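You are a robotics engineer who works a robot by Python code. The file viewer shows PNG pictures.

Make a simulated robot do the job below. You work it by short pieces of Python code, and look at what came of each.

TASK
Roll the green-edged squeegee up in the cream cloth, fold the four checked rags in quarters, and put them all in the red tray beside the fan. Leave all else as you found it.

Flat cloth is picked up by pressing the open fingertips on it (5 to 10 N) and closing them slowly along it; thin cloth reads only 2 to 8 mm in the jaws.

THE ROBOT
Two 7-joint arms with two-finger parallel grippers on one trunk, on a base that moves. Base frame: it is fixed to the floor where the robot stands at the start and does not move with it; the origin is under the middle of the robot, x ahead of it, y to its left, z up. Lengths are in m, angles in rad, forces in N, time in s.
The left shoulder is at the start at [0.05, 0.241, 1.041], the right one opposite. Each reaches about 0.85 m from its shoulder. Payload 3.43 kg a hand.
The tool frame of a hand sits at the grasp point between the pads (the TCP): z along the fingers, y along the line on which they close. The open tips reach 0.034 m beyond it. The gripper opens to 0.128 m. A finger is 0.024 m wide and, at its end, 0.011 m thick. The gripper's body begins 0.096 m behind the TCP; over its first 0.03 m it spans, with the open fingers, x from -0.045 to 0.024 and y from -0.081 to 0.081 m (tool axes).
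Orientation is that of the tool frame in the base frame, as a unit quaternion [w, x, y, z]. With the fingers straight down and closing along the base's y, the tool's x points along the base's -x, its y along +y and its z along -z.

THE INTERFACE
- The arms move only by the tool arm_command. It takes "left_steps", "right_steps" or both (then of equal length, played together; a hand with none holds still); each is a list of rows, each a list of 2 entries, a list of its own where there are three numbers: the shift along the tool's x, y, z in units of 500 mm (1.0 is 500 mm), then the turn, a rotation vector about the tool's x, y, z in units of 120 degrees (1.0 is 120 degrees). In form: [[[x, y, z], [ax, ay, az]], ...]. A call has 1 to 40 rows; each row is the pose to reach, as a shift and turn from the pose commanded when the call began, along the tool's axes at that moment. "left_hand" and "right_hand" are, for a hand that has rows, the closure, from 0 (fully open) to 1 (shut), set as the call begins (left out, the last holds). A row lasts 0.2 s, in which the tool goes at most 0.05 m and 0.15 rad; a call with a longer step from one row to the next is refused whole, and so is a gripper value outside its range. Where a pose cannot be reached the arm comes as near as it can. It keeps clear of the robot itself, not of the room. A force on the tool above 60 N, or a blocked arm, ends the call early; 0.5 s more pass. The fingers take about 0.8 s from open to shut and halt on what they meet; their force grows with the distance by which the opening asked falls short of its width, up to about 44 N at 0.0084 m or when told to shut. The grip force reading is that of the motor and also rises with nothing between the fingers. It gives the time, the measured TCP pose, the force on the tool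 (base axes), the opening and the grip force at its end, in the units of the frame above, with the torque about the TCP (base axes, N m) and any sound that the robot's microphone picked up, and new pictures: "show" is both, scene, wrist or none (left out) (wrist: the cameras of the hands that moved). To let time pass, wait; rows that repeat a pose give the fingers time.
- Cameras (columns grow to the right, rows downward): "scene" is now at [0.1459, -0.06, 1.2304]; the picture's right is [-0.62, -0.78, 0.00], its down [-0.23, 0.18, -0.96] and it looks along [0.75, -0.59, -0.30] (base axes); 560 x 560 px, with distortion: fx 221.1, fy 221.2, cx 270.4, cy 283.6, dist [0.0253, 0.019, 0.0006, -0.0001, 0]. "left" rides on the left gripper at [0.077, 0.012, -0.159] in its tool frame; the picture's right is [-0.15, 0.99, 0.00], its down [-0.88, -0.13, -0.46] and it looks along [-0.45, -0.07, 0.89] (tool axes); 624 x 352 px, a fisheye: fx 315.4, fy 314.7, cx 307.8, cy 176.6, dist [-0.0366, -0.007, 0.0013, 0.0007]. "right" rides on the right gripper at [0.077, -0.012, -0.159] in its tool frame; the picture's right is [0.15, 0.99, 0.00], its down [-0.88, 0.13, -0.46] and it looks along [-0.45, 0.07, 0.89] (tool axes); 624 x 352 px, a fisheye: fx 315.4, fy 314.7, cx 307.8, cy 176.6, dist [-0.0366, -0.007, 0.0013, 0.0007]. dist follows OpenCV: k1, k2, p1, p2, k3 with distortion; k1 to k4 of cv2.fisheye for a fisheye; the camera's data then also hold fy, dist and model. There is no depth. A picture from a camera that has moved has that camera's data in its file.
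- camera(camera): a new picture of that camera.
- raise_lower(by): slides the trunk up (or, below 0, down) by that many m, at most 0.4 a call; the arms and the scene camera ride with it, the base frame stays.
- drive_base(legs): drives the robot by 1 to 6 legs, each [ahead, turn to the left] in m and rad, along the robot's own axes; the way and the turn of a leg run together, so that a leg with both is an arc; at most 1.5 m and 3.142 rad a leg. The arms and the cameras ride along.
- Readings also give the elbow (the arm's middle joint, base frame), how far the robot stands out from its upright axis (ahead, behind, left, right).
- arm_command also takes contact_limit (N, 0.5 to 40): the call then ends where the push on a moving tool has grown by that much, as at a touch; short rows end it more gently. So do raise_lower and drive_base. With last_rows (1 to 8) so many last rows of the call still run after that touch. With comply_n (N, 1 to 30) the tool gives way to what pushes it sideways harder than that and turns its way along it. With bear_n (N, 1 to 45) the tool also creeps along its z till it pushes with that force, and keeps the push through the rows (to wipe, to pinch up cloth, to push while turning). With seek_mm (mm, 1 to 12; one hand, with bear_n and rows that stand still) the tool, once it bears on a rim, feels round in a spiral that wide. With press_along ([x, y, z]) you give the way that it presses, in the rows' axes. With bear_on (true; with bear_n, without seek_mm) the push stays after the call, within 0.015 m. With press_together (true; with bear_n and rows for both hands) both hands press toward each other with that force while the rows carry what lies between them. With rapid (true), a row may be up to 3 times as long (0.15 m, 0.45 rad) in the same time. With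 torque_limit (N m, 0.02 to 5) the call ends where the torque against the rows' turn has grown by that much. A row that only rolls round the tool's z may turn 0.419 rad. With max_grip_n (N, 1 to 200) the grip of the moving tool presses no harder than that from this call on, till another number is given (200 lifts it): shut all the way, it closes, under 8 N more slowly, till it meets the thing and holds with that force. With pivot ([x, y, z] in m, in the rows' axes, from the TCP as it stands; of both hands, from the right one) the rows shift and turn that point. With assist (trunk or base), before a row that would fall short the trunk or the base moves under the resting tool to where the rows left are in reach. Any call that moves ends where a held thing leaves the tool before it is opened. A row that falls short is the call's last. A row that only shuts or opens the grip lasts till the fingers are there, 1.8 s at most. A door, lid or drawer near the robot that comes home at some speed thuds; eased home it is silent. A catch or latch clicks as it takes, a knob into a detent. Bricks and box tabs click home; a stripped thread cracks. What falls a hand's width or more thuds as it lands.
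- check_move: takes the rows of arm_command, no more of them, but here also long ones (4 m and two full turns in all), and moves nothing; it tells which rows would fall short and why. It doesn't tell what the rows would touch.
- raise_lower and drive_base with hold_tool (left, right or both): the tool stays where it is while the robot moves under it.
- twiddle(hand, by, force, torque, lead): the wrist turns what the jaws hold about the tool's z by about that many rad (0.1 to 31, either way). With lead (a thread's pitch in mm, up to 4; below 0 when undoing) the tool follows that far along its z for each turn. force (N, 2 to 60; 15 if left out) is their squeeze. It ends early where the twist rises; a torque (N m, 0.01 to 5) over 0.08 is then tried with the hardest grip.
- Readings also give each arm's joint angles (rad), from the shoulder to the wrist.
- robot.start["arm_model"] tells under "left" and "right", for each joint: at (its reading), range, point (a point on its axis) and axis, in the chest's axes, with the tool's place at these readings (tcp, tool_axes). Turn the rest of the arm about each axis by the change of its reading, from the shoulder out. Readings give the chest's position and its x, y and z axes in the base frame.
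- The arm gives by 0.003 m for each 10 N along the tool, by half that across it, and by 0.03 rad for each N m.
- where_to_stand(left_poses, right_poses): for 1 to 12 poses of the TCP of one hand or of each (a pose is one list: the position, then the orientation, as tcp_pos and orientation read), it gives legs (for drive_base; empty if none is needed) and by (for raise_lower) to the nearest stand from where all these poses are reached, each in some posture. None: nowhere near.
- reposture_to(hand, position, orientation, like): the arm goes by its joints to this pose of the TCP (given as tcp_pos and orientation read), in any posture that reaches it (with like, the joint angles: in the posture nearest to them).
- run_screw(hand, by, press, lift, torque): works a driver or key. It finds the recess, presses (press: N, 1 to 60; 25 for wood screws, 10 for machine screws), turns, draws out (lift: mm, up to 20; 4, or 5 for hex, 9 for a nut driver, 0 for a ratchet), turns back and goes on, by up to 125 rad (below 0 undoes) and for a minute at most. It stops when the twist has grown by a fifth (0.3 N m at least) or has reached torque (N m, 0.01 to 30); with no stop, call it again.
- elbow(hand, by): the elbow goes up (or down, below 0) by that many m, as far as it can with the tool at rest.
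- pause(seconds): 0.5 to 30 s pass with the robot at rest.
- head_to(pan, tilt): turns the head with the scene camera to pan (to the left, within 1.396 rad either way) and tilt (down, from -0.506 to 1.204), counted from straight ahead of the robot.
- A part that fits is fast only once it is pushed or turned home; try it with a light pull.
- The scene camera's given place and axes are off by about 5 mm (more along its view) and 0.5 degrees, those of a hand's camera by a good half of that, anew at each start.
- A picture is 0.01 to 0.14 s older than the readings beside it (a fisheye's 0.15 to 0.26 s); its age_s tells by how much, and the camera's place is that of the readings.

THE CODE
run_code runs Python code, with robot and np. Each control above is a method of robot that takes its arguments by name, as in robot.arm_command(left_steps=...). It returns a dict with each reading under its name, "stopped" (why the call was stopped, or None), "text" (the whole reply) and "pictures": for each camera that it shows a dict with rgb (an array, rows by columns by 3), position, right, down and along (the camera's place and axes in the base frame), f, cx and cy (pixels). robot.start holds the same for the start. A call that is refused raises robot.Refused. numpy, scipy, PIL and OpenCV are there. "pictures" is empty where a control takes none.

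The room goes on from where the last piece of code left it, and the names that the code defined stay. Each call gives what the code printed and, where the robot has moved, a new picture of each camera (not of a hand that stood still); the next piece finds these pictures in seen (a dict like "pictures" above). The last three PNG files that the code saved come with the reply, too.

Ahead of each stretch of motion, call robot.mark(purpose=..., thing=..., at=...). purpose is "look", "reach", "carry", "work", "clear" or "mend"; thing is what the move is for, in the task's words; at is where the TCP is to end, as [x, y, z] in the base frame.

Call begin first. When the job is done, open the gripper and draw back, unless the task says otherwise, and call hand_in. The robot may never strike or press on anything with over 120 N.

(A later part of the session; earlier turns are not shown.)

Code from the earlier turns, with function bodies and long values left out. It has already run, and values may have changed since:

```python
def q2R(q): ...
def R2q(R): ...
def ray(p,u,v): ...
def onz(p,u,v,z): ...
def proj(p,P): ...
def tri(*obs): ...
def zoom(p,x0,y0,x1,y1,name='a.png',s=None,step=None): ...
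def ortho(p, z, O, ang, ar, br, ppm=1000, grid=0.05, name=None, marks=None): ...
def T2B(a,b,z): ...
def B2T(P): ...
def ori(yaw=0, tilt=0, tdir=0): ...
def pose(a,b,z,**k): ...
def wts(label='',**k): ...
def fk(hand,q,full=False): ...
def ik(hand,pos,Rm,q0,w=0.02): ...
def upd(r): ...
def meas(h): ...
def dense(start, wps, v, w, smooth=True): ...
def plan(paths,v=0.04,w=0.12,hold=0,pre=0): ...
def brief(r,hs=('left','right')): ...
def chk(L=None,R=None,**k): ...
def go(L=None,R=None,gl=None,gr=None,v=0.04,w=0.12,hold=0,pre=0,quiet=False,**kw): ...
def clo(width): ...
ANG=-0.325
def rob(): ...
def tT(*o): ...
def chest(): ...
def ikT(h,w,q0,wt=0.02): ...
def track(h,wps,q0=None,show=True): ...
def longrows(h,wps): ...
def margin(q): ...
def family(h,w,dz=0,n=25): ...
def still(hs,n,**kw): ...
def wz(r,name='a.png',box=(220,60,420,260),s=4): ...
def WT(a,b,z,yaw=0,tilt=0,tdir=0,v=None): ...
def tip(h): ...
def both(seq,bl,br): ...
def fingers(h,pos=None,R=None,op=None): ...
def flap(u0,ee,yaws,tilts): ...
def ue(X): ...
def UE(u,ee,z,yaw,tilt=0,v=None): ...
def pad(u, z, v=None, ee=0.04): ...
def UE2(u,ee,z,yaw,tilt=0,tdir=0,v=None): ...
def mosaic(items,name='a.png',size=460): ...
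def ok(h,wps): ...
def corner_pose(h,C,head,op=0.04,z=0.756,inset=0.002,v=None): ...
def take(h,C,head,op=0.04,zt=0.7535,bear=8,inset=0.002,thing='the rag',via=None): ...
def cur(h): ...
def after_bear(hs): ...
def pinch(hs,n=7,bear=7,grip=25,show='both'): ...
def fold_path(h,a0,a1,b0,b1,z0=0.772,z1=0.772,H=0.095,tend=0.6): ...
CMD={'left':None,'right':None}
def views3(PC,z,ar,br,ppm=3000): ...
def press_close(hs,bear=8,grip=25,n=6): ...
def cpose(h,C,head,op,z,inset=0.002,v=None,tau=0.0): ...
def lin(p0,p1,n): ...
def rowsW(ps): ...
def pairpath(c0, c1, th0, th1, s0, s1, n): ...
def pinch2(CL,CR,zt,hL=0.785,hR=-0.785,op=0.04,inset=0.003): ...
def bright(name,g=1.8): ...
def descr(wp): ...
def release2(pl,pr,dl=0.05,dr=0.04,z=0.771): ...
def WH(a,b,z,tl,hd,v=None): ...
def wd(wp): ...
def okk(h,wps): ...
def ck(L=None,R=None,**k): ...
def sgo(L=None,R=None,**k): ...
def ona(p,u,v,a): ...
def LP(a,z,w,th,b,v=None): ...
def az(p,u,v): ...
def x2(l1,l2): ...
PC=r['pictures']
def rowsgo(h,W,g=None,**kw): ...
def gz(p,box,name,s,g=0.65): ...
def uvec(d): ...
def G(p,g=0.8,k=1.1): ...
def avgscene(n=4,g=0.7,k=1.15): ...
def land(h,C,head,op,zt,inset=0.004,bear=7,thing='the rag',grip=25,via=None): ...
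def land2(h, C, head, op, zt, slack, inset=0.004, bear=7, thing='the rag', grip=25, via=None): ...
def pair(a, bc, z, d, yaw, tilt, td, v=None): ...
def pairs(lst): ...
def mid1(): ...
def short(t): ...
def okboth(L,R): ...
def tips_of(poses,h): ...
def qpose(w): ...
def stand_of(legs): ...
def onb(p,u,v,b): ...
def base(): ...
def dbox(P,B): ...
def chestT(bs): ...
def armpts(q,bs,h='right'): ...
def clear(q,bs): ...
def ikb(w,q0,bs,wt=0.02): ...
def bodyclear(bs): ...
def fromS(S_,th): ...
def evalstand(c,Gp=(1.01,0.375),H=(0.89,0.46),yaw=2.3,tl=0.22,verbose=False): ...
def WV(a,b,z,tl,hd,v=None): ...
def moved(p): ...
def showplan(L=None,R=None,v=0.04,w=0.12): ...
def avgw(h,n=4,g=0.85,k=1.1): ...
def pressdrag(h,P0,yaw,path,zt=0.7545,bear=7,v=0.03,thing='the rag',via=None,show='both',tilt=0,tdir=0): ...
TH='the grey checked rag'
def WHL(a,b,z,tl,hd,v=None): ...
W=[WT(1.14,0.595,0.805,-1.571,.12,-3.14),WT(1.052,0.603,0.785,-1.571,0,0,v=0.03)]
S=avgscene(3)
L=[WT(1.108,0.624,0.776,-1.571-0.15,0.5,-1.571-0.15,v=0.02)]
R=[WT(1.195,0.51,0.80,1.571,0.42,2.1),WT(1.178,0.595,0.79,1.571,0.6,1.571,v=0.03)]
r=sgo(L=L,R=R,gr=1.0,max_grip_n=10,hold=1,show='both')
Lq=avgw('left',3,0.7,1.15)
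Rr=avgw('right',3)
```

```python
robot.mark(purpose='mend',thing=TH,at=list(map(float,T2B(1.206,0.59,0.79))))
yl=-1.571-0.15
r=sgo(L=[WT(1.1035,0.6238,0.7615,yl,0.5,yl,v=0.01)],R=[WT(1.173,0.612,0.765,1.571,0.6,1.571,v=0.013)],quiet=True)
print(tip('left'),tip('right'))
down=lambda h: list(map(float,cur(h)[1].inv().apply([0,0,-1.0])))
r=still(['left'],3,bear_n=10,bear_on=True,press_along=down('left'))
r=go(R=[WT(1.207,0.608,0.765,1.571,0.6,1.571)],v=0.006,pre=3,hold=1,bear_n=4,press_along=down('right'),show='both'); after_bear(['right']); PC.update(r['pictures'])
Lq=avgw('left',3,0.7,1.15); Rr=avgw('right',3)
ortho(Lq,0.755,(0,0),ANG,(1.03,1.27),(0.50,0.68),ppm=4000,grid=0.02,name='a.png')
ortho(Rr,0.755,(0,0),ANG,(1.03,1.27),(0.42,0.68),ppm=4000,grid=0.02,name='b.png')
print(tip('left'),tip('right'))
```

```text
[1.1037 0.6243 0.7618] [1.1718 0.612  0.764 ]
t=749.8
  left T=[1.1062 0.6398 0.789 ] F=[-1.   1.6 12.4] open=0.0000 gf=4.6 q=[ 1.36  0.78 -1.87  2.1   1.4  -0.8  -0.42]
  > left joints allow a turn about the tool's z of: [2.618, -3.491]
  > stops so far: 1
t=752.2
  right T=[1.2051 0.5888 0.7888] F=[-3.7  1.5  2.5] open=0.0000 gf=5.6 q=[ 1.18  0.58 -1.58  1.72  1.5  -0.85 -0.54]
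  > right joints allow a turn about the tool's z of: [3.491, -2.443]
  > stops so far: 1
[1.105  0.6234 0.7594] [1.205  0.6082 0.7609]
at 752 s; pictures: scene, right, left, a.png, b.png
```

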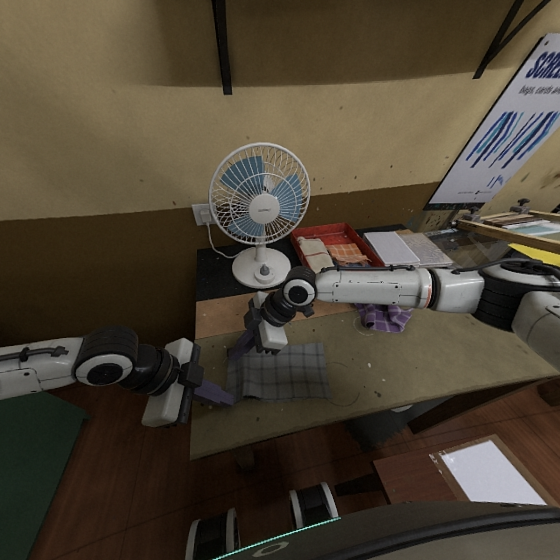

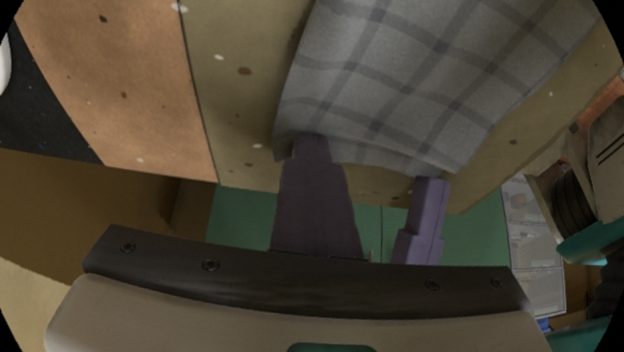

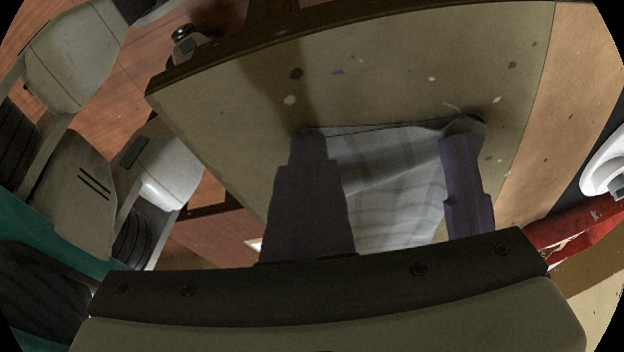

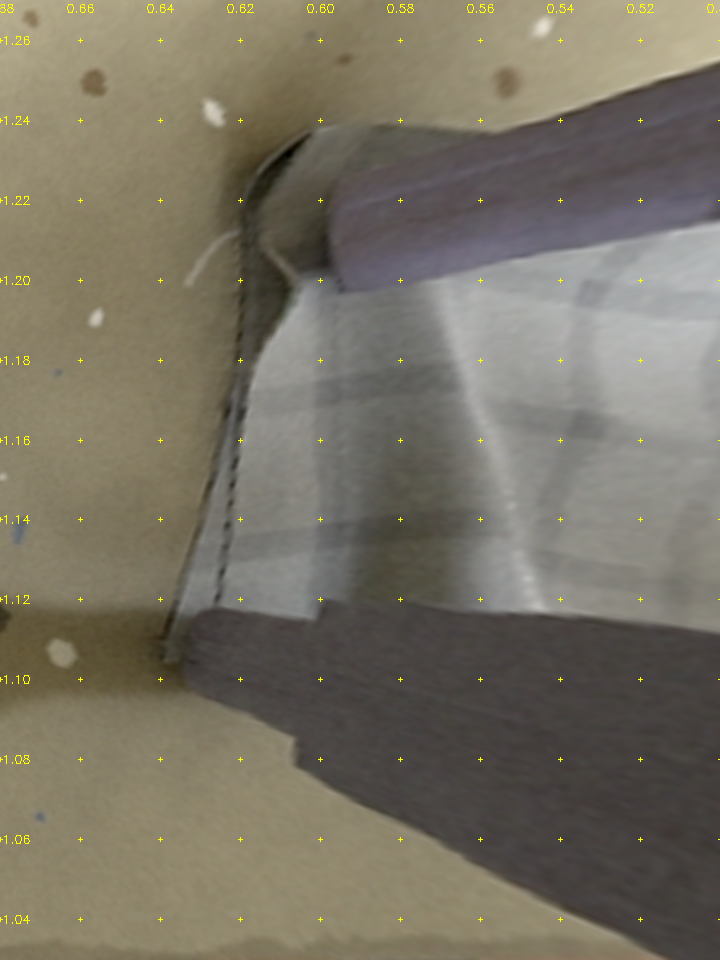

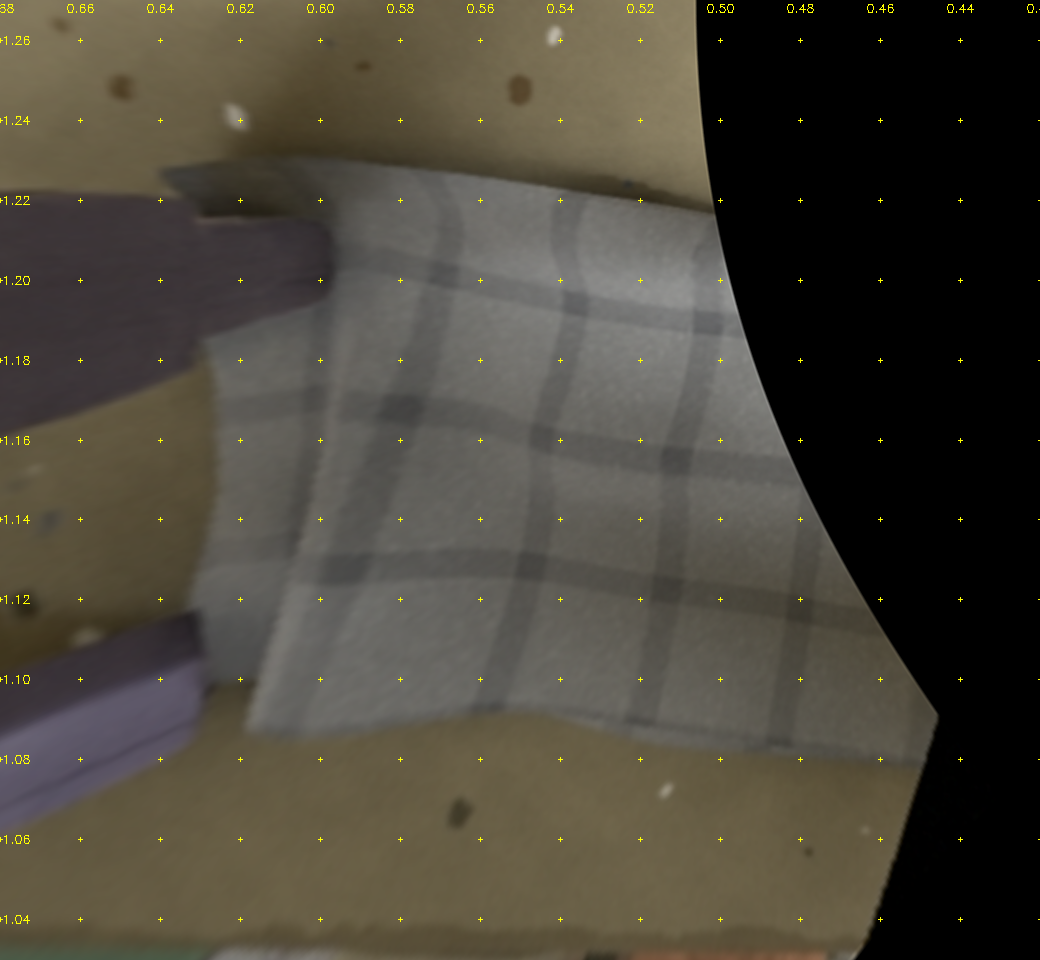

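```python
robot.mark(purpose='reach',thing=TH,at=list(map(float,T2B(1.145,0.50,0.835))))
CMD['left']=None
L=[WT(1.105,0.628,0.775,yl,0.5,yl,v=0.008),WT(1.11,0.68,0.81,-1.5,0.5,-1.6),WT(1.13,0.76,0.83,-1.3,0.5,-1.6)]
R=[WT(1.205,0.605,0.78,1.571,0.6,1.571,v=0.008),WT(1.18,0.56,0.805,1.0,0.35,1.571),WT(1.147,0.503,0.80,-0.08,0,0)]
print(ck(L,R))
r=sgo(L=L,R=R,gr=clo(0.046),max_grip_n=200,w=0.14,hold=1,show='both'); PC.update(r['pictures'])
S=avgscene(3); Lq=avgw('left',3,0.7,1.15); Rr=avgw('right',3)
ortho(Rr,0.757,(0,0),ANG,(1.03,1.27),(0.34,0.68),ppm=3600,grid=0.02,name='a.png')
ortho(S,0.757,(0,0),ANG,(1.03,1.27),(0.34,0.68),ppm=3600,grid=0.02,name='b.png')
print(tip('left'),tip('right'))
```

```text
every row is in reach
t=756.2
  left T=[1.13   0.7763 0.8571] F=[ 0.8 -0.5  0. ] open=0.0000 gf=4.2 q=[ 1.52  1.25 -1.8   2.17  1.74 -0.97 -0.49]
  right T=[1.1472 0.5031 0.8349] F=[-0.3  1.2 -0.3] open=0.0462 gf=0.1 q=[ 1.4   0.52 -1.64  1.99  1.37 -1.5   1.56]
  > left joints allow a turn about the tool's z of: [2.443, -3.491]
  > right joints allow a turn about the tool's z of: [1.396, -4.538]
  > stops so far: 1
[1.1295 0.7603 0.8272] [1.1473 0.5031 0.8009]
at 756 s; pictures: scene, right, left, a.png, b.png
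```

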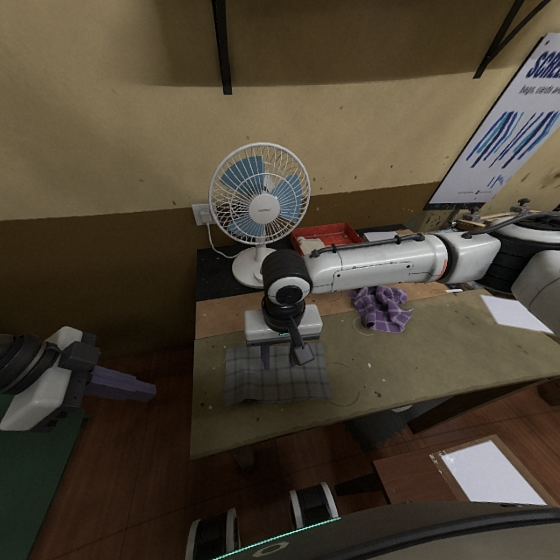

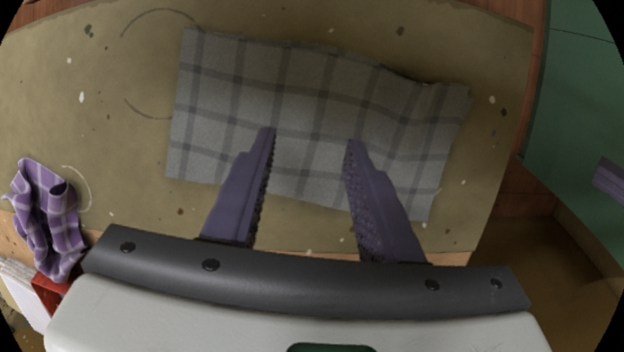

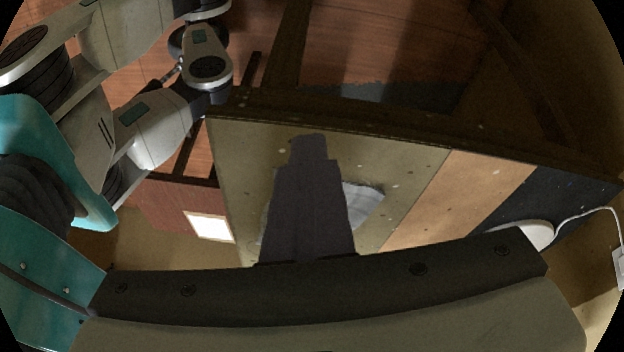

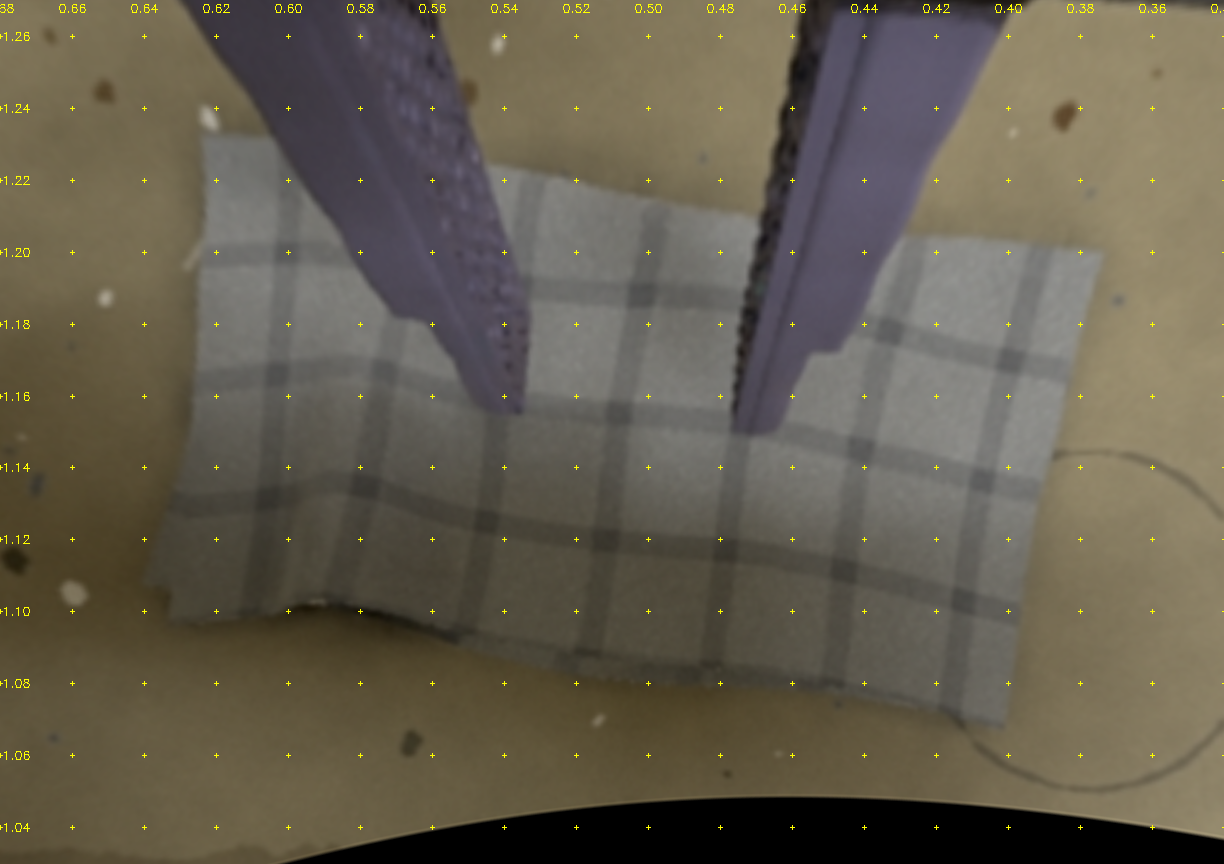

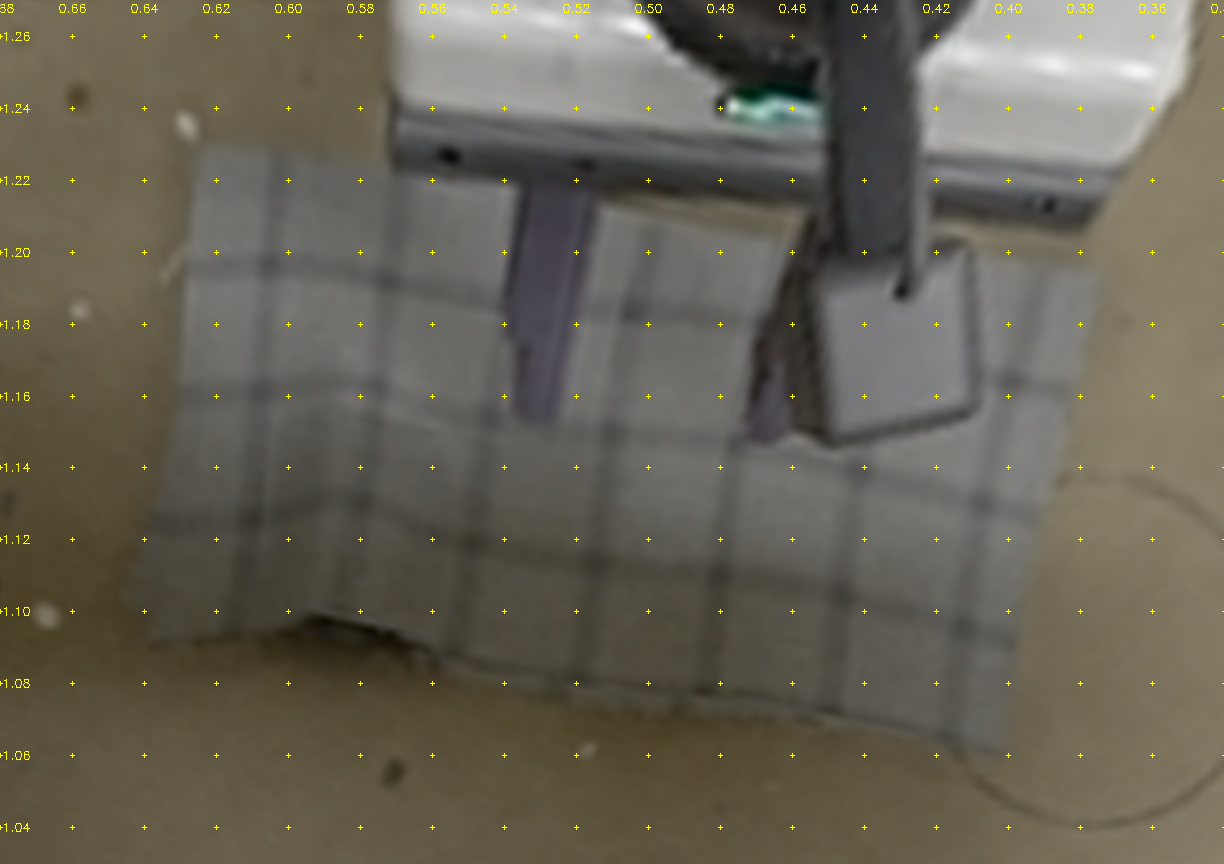

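```python
P=np.array([1.149,0.5115]); yw=-0.13; zt=0.7552
robot.mark(purpose='reach',thing=TH,at=list(map(float,T2B(*P,zt+0.034))))
r=sgo(R=[WT(*P,zt+0.022,yw,v=0.025),WT(*P,zt+0.011,yw,v=0.012)],quiet=True)
err=np.r_[P,zt+0.011]-tip('right'); print('err',err, meas('right')[1].apply([0,0,1]))
r=go(R=[WT(*(P+err[:2]),zt+0.002+err[2],yw,v=0.012)],quiet=True)
robot.mark(purpose='work',thing=TH,at=list(map(float,T2B(*P,zt+0.034))))
r=pinch(['right'],n=3,bear=9,grip=25); PC.update(r['pictures'])
Rr=avgw('right',3)
zoom(Rr,130,20,500,260,'a.png',4)
ortho(Rr,0.757,(0,0),ANG,(1.03,1.27),(0.34,0.68),ppm=3600,grid=0.02,name='b.png',marks=[P])
```

```text
err [-0.0002  0.0009 -0.0009] [-0.0024 -0.0015 -1.    ]
t=758.5
  right T=[1.1498 0.5114 0.788 ] F=[-0.7  0.3  7.1] open=0.0462 gf=0.1 q=[ 1.31  0.48 -1.68  1.92  1.27 -1.44  1.6 ]
  > right joints allow a turn about the tool's z of: [1.745, -4.538]
  > stops so far: 1
t=761.9
  right T=[1.1499 0.5132 0.7881] F=[-1.4  0.6  8.2] open=0.0031 gf=26.9 q=[ 1.31  0.47 -1.68  1.91  1.27 -1.44  1.6 ]
  > right joints allow a turn about the tool's z of: [1.745, -4.538]
  > stops so far: 1
right tip [1.15   0.513  0.7541]
at 762 s; pictures: scene, right, a.png, b.png
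```

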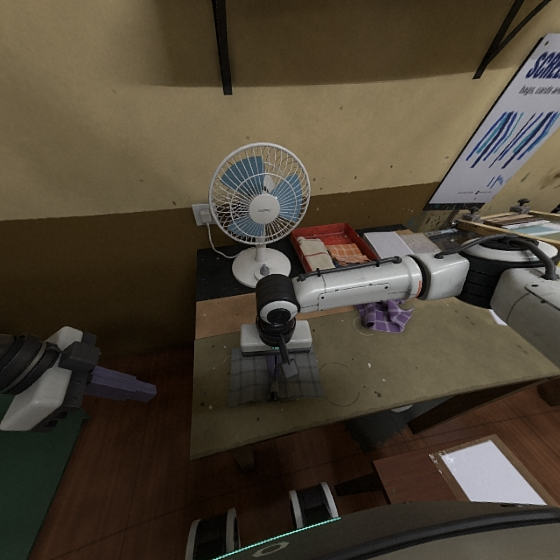

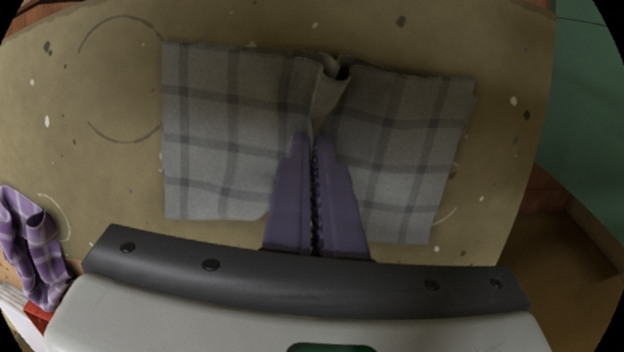

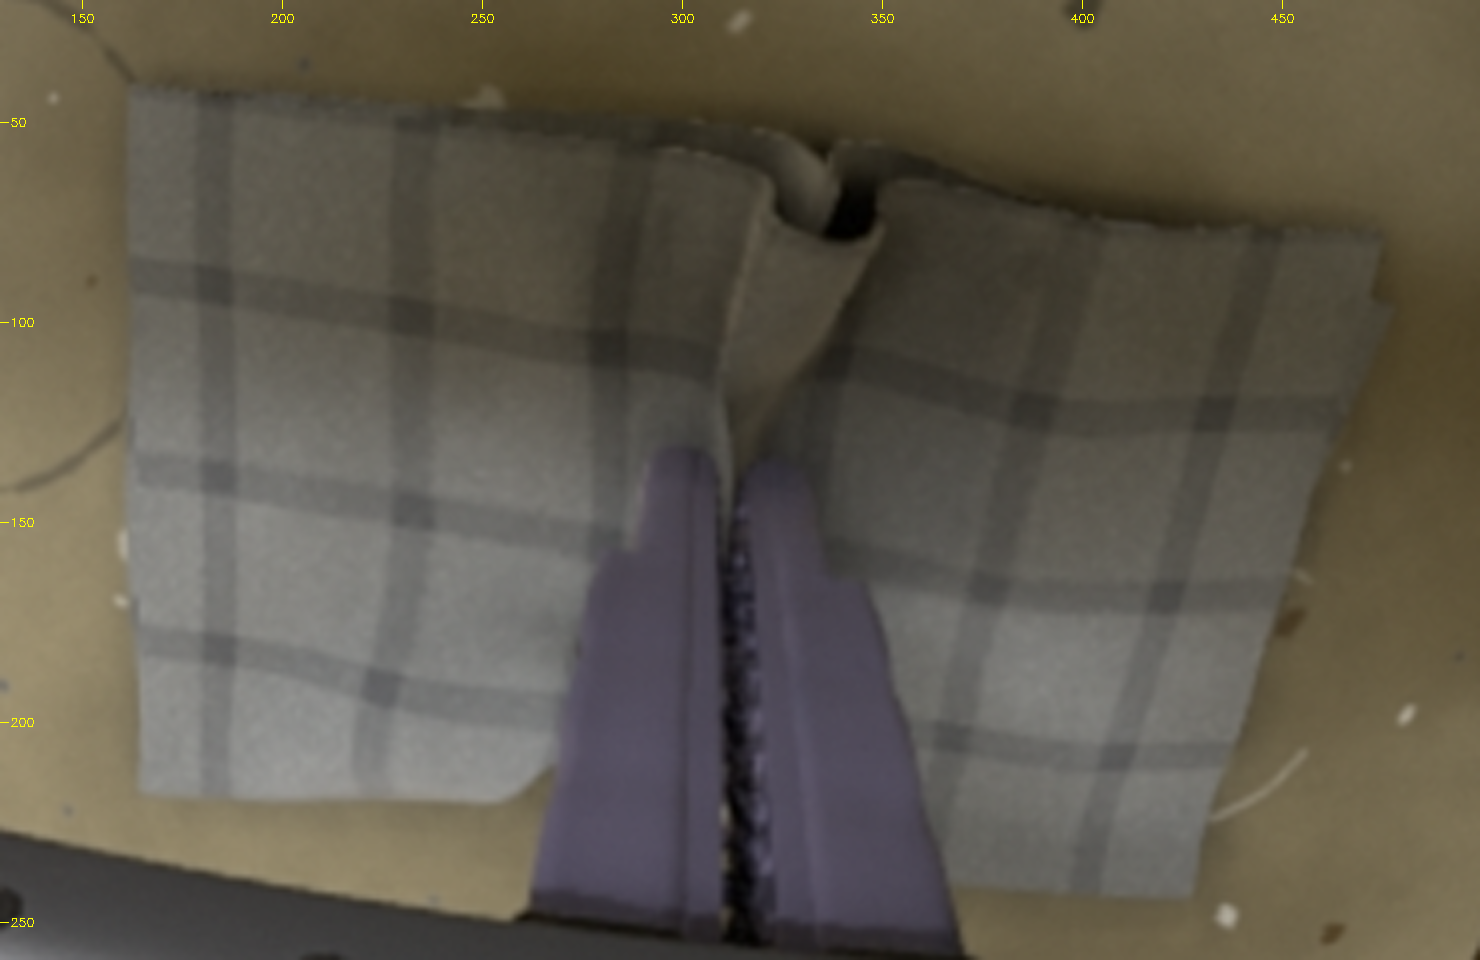

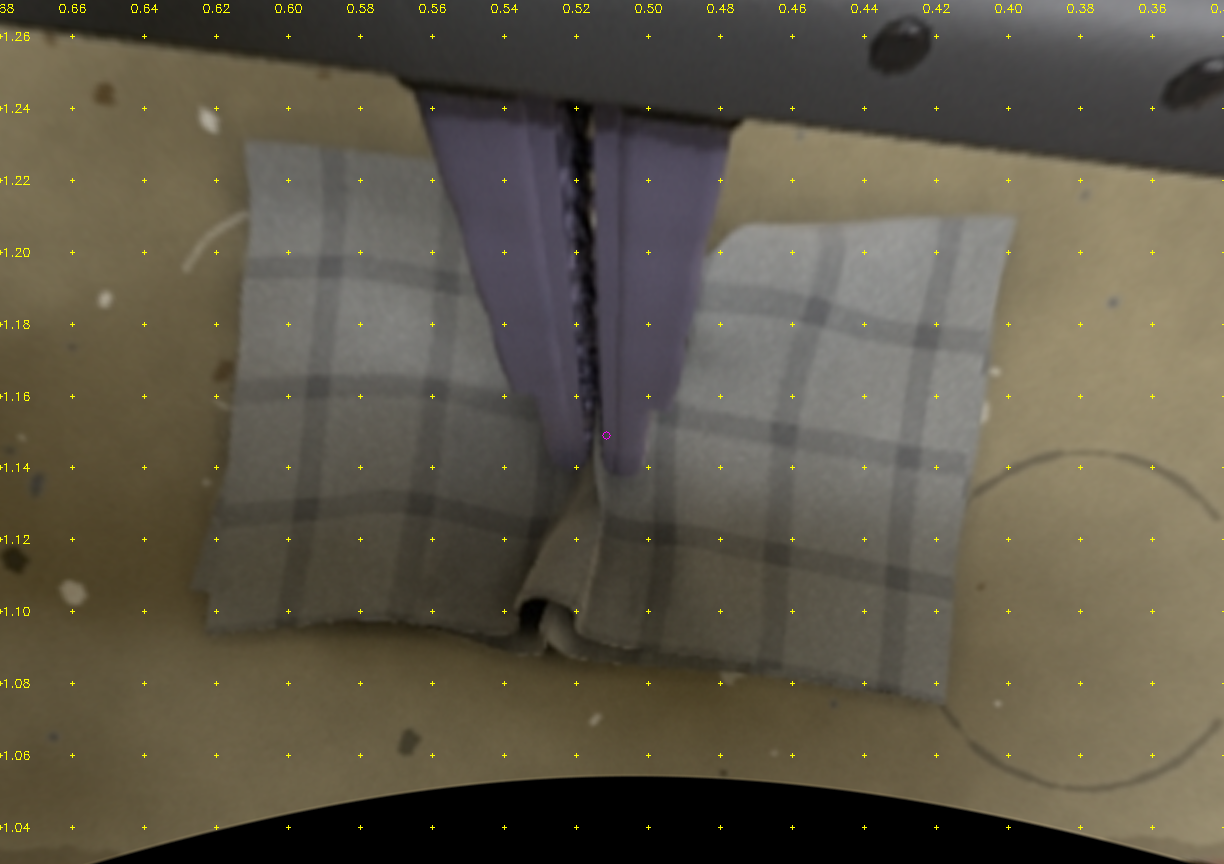

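```python
robot.mark(purpose='work',thing=TH,at=list(map(float,T2B(1.0,0.345,0.92))))
W=[WT(1.15,0.513,0.80,yw,v=0.02),WT(1.15,0.51,0.88,yw,v=0.025),WT(1.09,0.43,0.892,0.8,0.15,2.6,v=0.03),WT(1.0,0.345,0.885,1.571,0.4,3.1,v=0.03)]
r=sgo(R=W,quiet=True)
robot.mark(purpose='work',thing=TH,at=list(map(float,T2B(1.17,0.36,0.795))))
W=[WT(0.99,0.33,0.85,1.4,.4,3.0,v=0.025),WT(0.992,0.325,0.80,1.3,.45,2.9,v=0.02),WT(1.028,0.337,0.778,1.35,.5,2.95,v=0.015),WT(1.055,0.347,0.773,1.45,.5,3.03,v=0.015),WT(1.085,0.35,0.771,1.571,.5,3.14,v=0.015),WT(1.12,0.355,0.769,1.571,.55,3.14,v=0.017),WT(1.152,0.36,0.767,1.571,.6,3.14,v=0.017)]
r=sgo(R=W,hold=1,show='both'); PC.update(r['pictures'])
S=avgscene(); Rr=avgw('right',3)
ortho(S,0.757,(0,0),ANG,(0.98,1.24),(0.24,0.48),ppm=3600,grid=0.02,name='a.png')
zoom(Rr,220,20,480,240,'c.png',5)
```

```text
t=771.0
  right T=[1.1698 0.359  0.794 ] F=[-0.6  0.6 -1.5] open=0.0029 gf=25.5 q=[ 1.24  0.63 -1.55  1.35  1.75 -1.79 -0.84]
  > right joints allow a turn about the tool's z of: [3.84, -2.094]
  > stops so far: 1
at 771 s; pictures: scene, right, a.png, c.png
```

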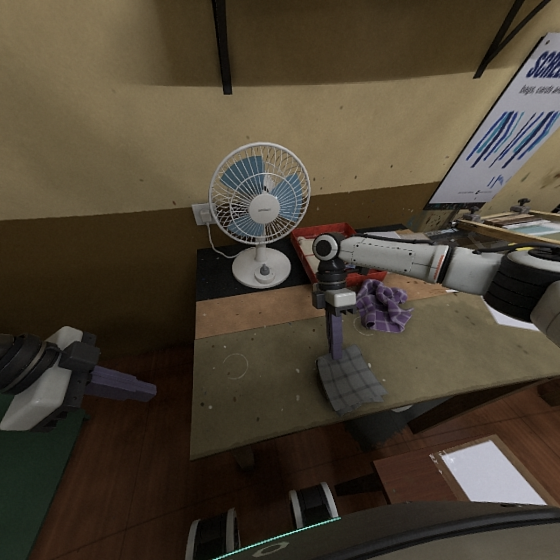

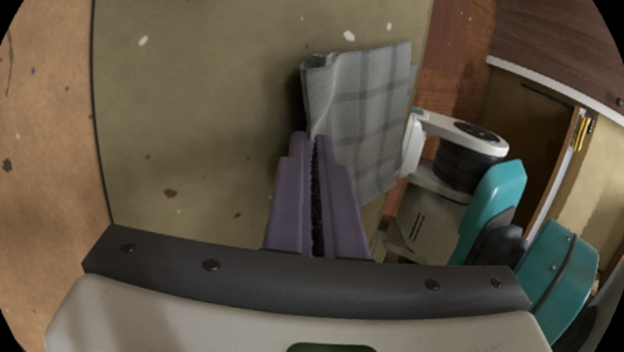

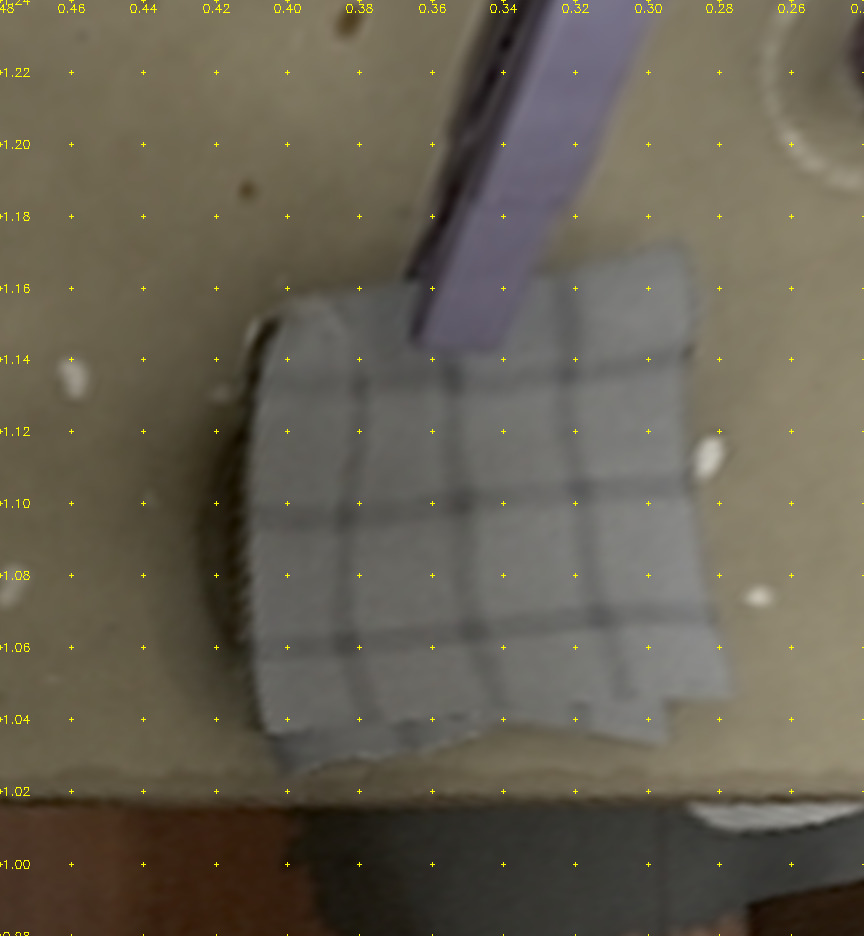

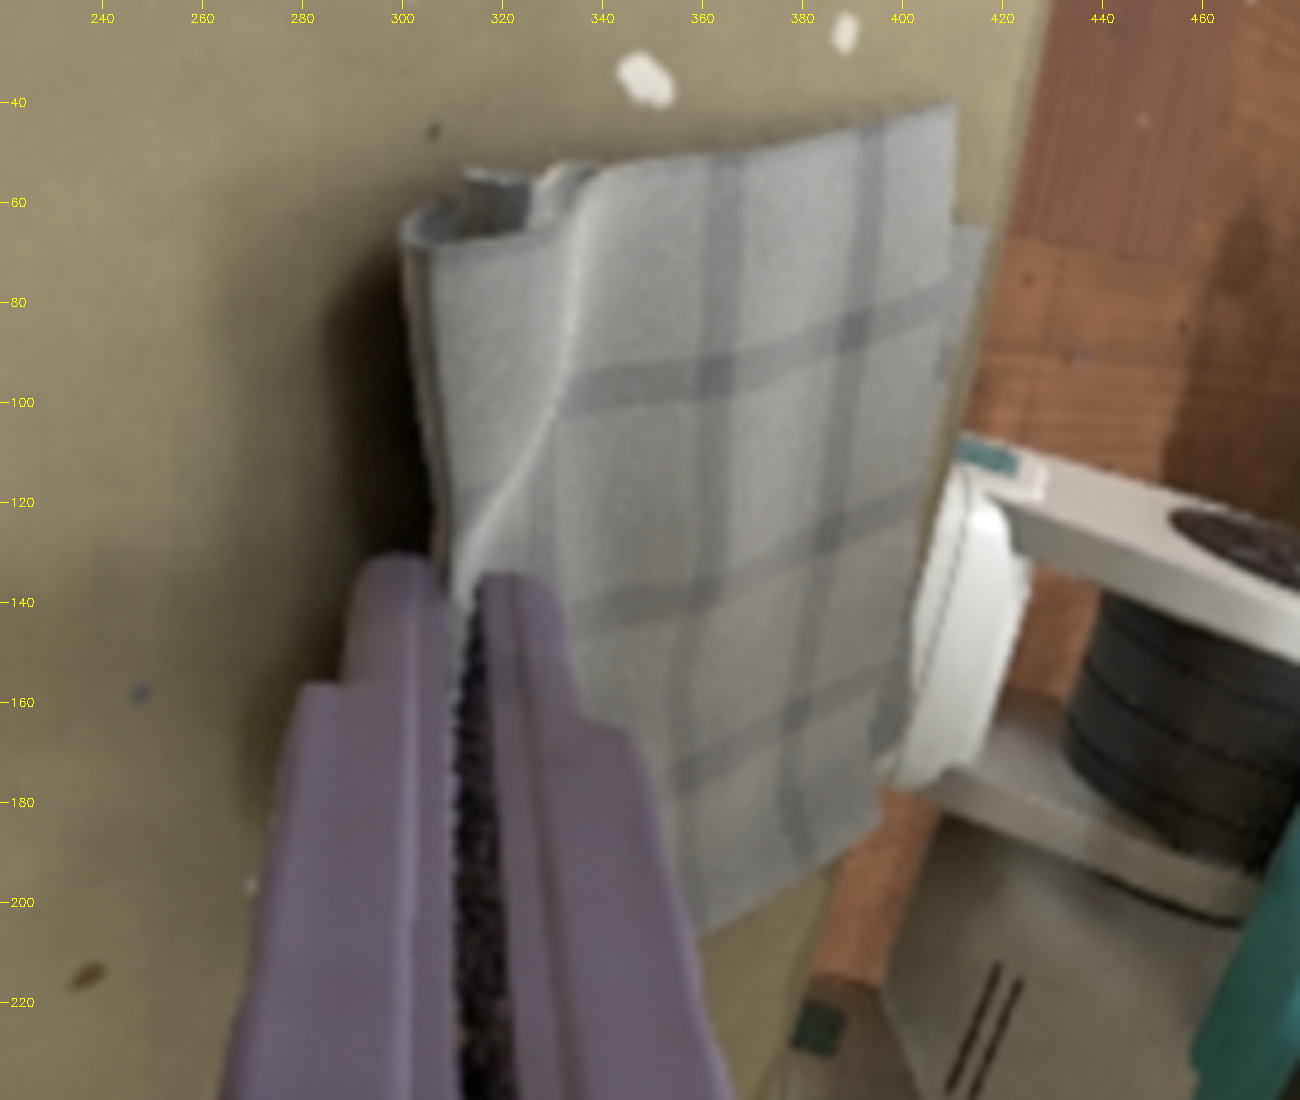

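```python
robot.mark(purpose='clear',thing=TH,at=list(map(float,T2B(1.205,0.34,0.865))))
W=[WT(1.160,0.36,0.7685,1.571,.6,3.14,v=0.008),WT(1.18,0.36,0.775,1.571,.55,3.14,v=0.012),WT(1.20,0.355,0.80,1.571,.35,3.14,v=0.025),WT(1.205,0.34,0.832,1.7,.0,3.14,v=0.03)]
r=sgo(R=W,gr=clo(0.016),pre=3,max_grip_n=200,quiet=True)
bc=0.346
R=[WH(1.185,0.30,0.83,0.95,0.45),WH(1.09,0.29,0.826,1.25,0.35),WH(0.985,0.31,0.812,1.35,0.2),WH(0.985,bc-0.005,0.772,1.42,0.03,v=0.03),LP(1.018,0.7485,0.03,1.42,bc,v=0.015)]
L=[WT(1.13,0.63,0.83,-1.45,0.48,-1.6,v=0.02),WT(1.128,0.47,0.815,-1.55,0.46,-1.571,v=0.025),WT(1.125,0.358,0.787,-1.571,0.45,-1.571,v=0.025)]
robot.mark(purpose='reach',thing=TH,at=list(map(float,T2B(0.985,bc,0.768))))
r=sgo(L=L,R=R,gl=clo(0.044),gr=clo(0.03),hold=1,max_grip_n=200,show='both'); PC.update(r['pictures'])
print(tip('left'),tip('right'))
Lq=avgw('left',3,0.7,1.15); Rr=avgw('right',3)
ortho(Lq,0.758,(0,0),ANG,(0.98,1.22),(0.24,0.46),ppm=4000,grid=0.02,name='a.png')
zoom(Rr,180,10,480,270,'c.png',4)
```

```text
t=779.0
  left T=[1.1234 0.3736 0.8106] F=[ 1.1 -0.2  0.7] open=0.0444 gf=0.0 q=[ 1.38 -0.12 -1.78  1.49  1.36 -0.93  0.1 ]
  right T=[0.9856 0.3456 0.7677] F=[-4.3  0.5  0.2] open=0.0297 gf=0.1 q=[ 0.07  0.98 -1.91  2.06 -1.53 -1.75  0.52]
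  > left joints allow a turn about the tool's z of: [3.142, -3.316]
  > right joints allow a turn about the tool's z of: [0.698, -0.698]
  > stops so far: 1
[1.1233 0.3589 0.7799] [1.0192 0.3456 0.7624]
at 779 s; pictures: scene, right, left, a.png, c.png
```

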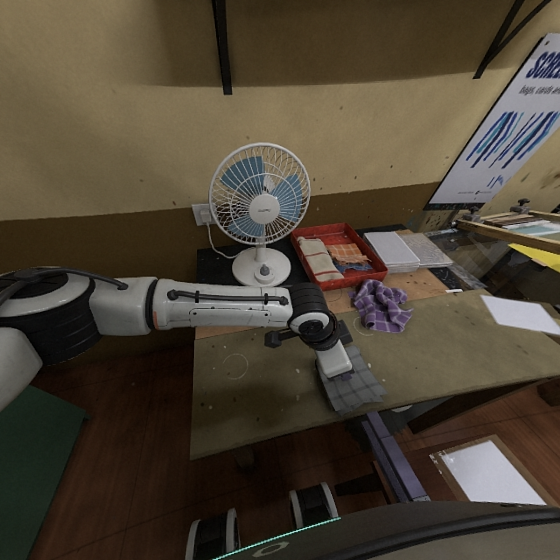

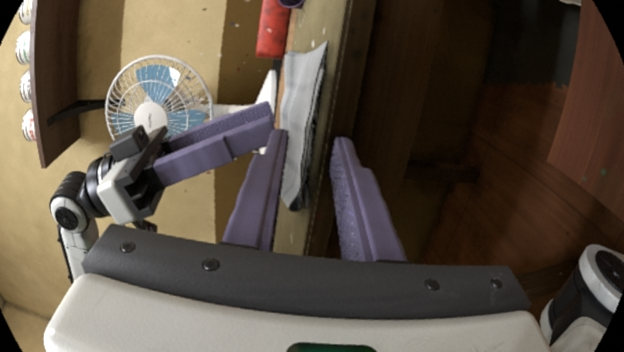

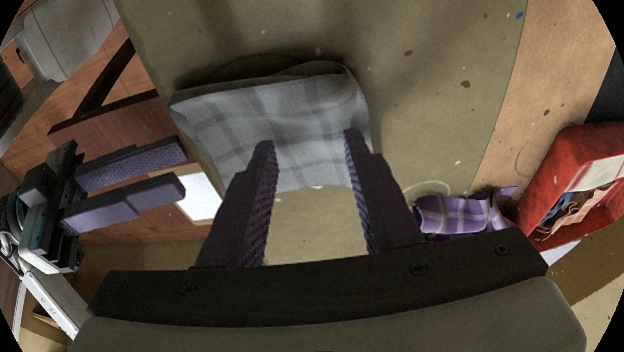

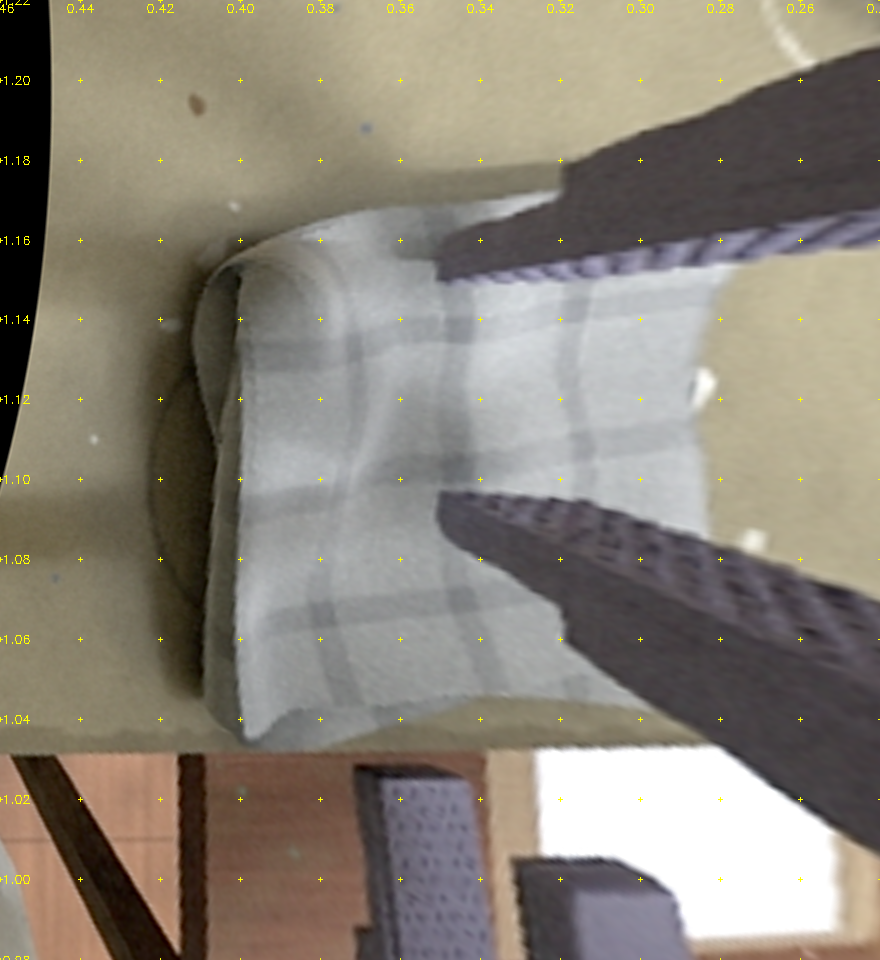

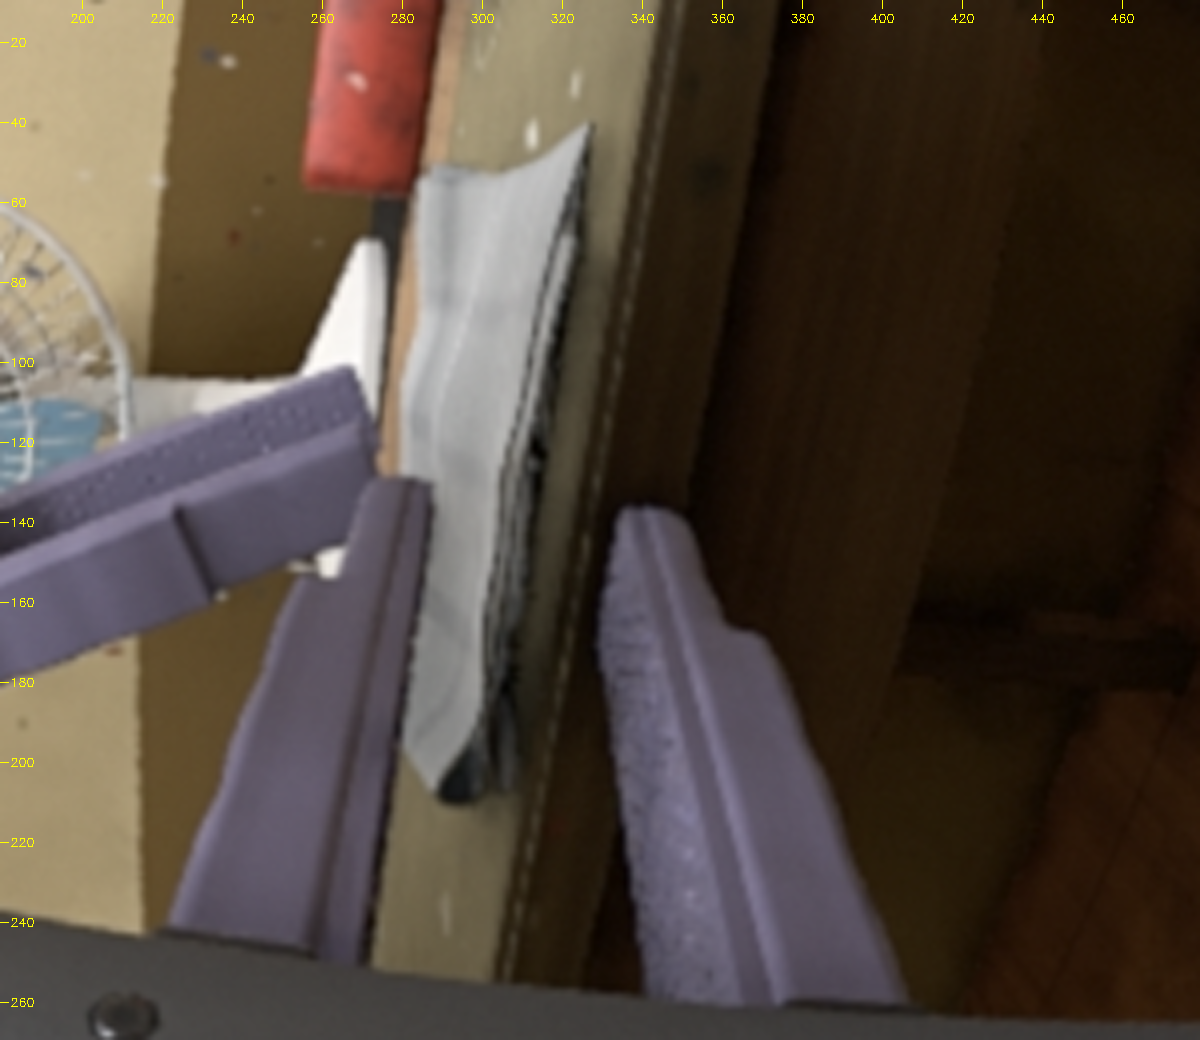

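```python
eL=np.array([1.125,0.358,0.787])-tip('left'); eR=np.array([1.018+0.015*np.cos(1.42),bc,0.7485+0.015*np.sin(1.42)])-tip('right'); print(eL,eR)
robot.mark(purpose='reach',thing=TH,at=list(map(float,T2B(1.125,0.355,0.794))))
r=sgo(L=[WT(1.125+eL[0],0.340,0.7635+eL[2],-1.571,0.45,-1.571,v=0.012)],R=[LP(1.0225+eR[0],0.748+eR[2],0.03,1.42,bc,v=0.006)],quiet=True)
print(tip('left'),tip('right'))
robot.mark(purpose='work',thing=TH,at=list(map(float,T2B(1.076,0.355,0.794))))
p0,R0=cur('left'); d=R0.inv().apply(T2B(1.0,0,0)-T2B(1.05,0,0))
rows=[[[0,0,0],[0,0,0]]]*3+[[list(map(float,d*f/0.5)),[0,0,0]] for f in (0.1,0.28,0.48,0.68,0.87,1.0)]
r=upd(robot.arm_command(left_steps=rows,bear_n=6,press_along=down('left'),show='both')); after_bear(['left']); brief(r,['left']); PC.update(r['pictures'])
Lq=avgw('left',3,0.7,1.15); Rr=avgw('right',3)
ortho(Lq,0.758,(0,0),ANG,(0.96,1.18),(0.24,0.46),ppm=4000,grid=0.02,name='a.png')
zoom(Rr,180,10,480,270,'c.png',4)
print(tip('left'),tip('right'))
```

```text
[ 0.0017 -0.0009  0.0071] [0.001  0.0004 0.0009]
[1.127  0.3396 0.771 ] [1.0243 0.3454 0.7623]
t=782.1
  left T=[1.0776 0.354  0.7922] F=[2.8 0.  5.6] open=0.0444 gf=0.1 q=[ 1.33 -0.2  -1.82  1.53  1.22 -0.93  0.27]
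  > left joints allow a turn about the tool's z of: [3.316, -3.142]
  > stops so far: 1
[1.0778 0.3392 0.7616] [1.0242 0.3457 0.7623]
at 782 s; pictures: scene, right, left, a.png, c.png
```

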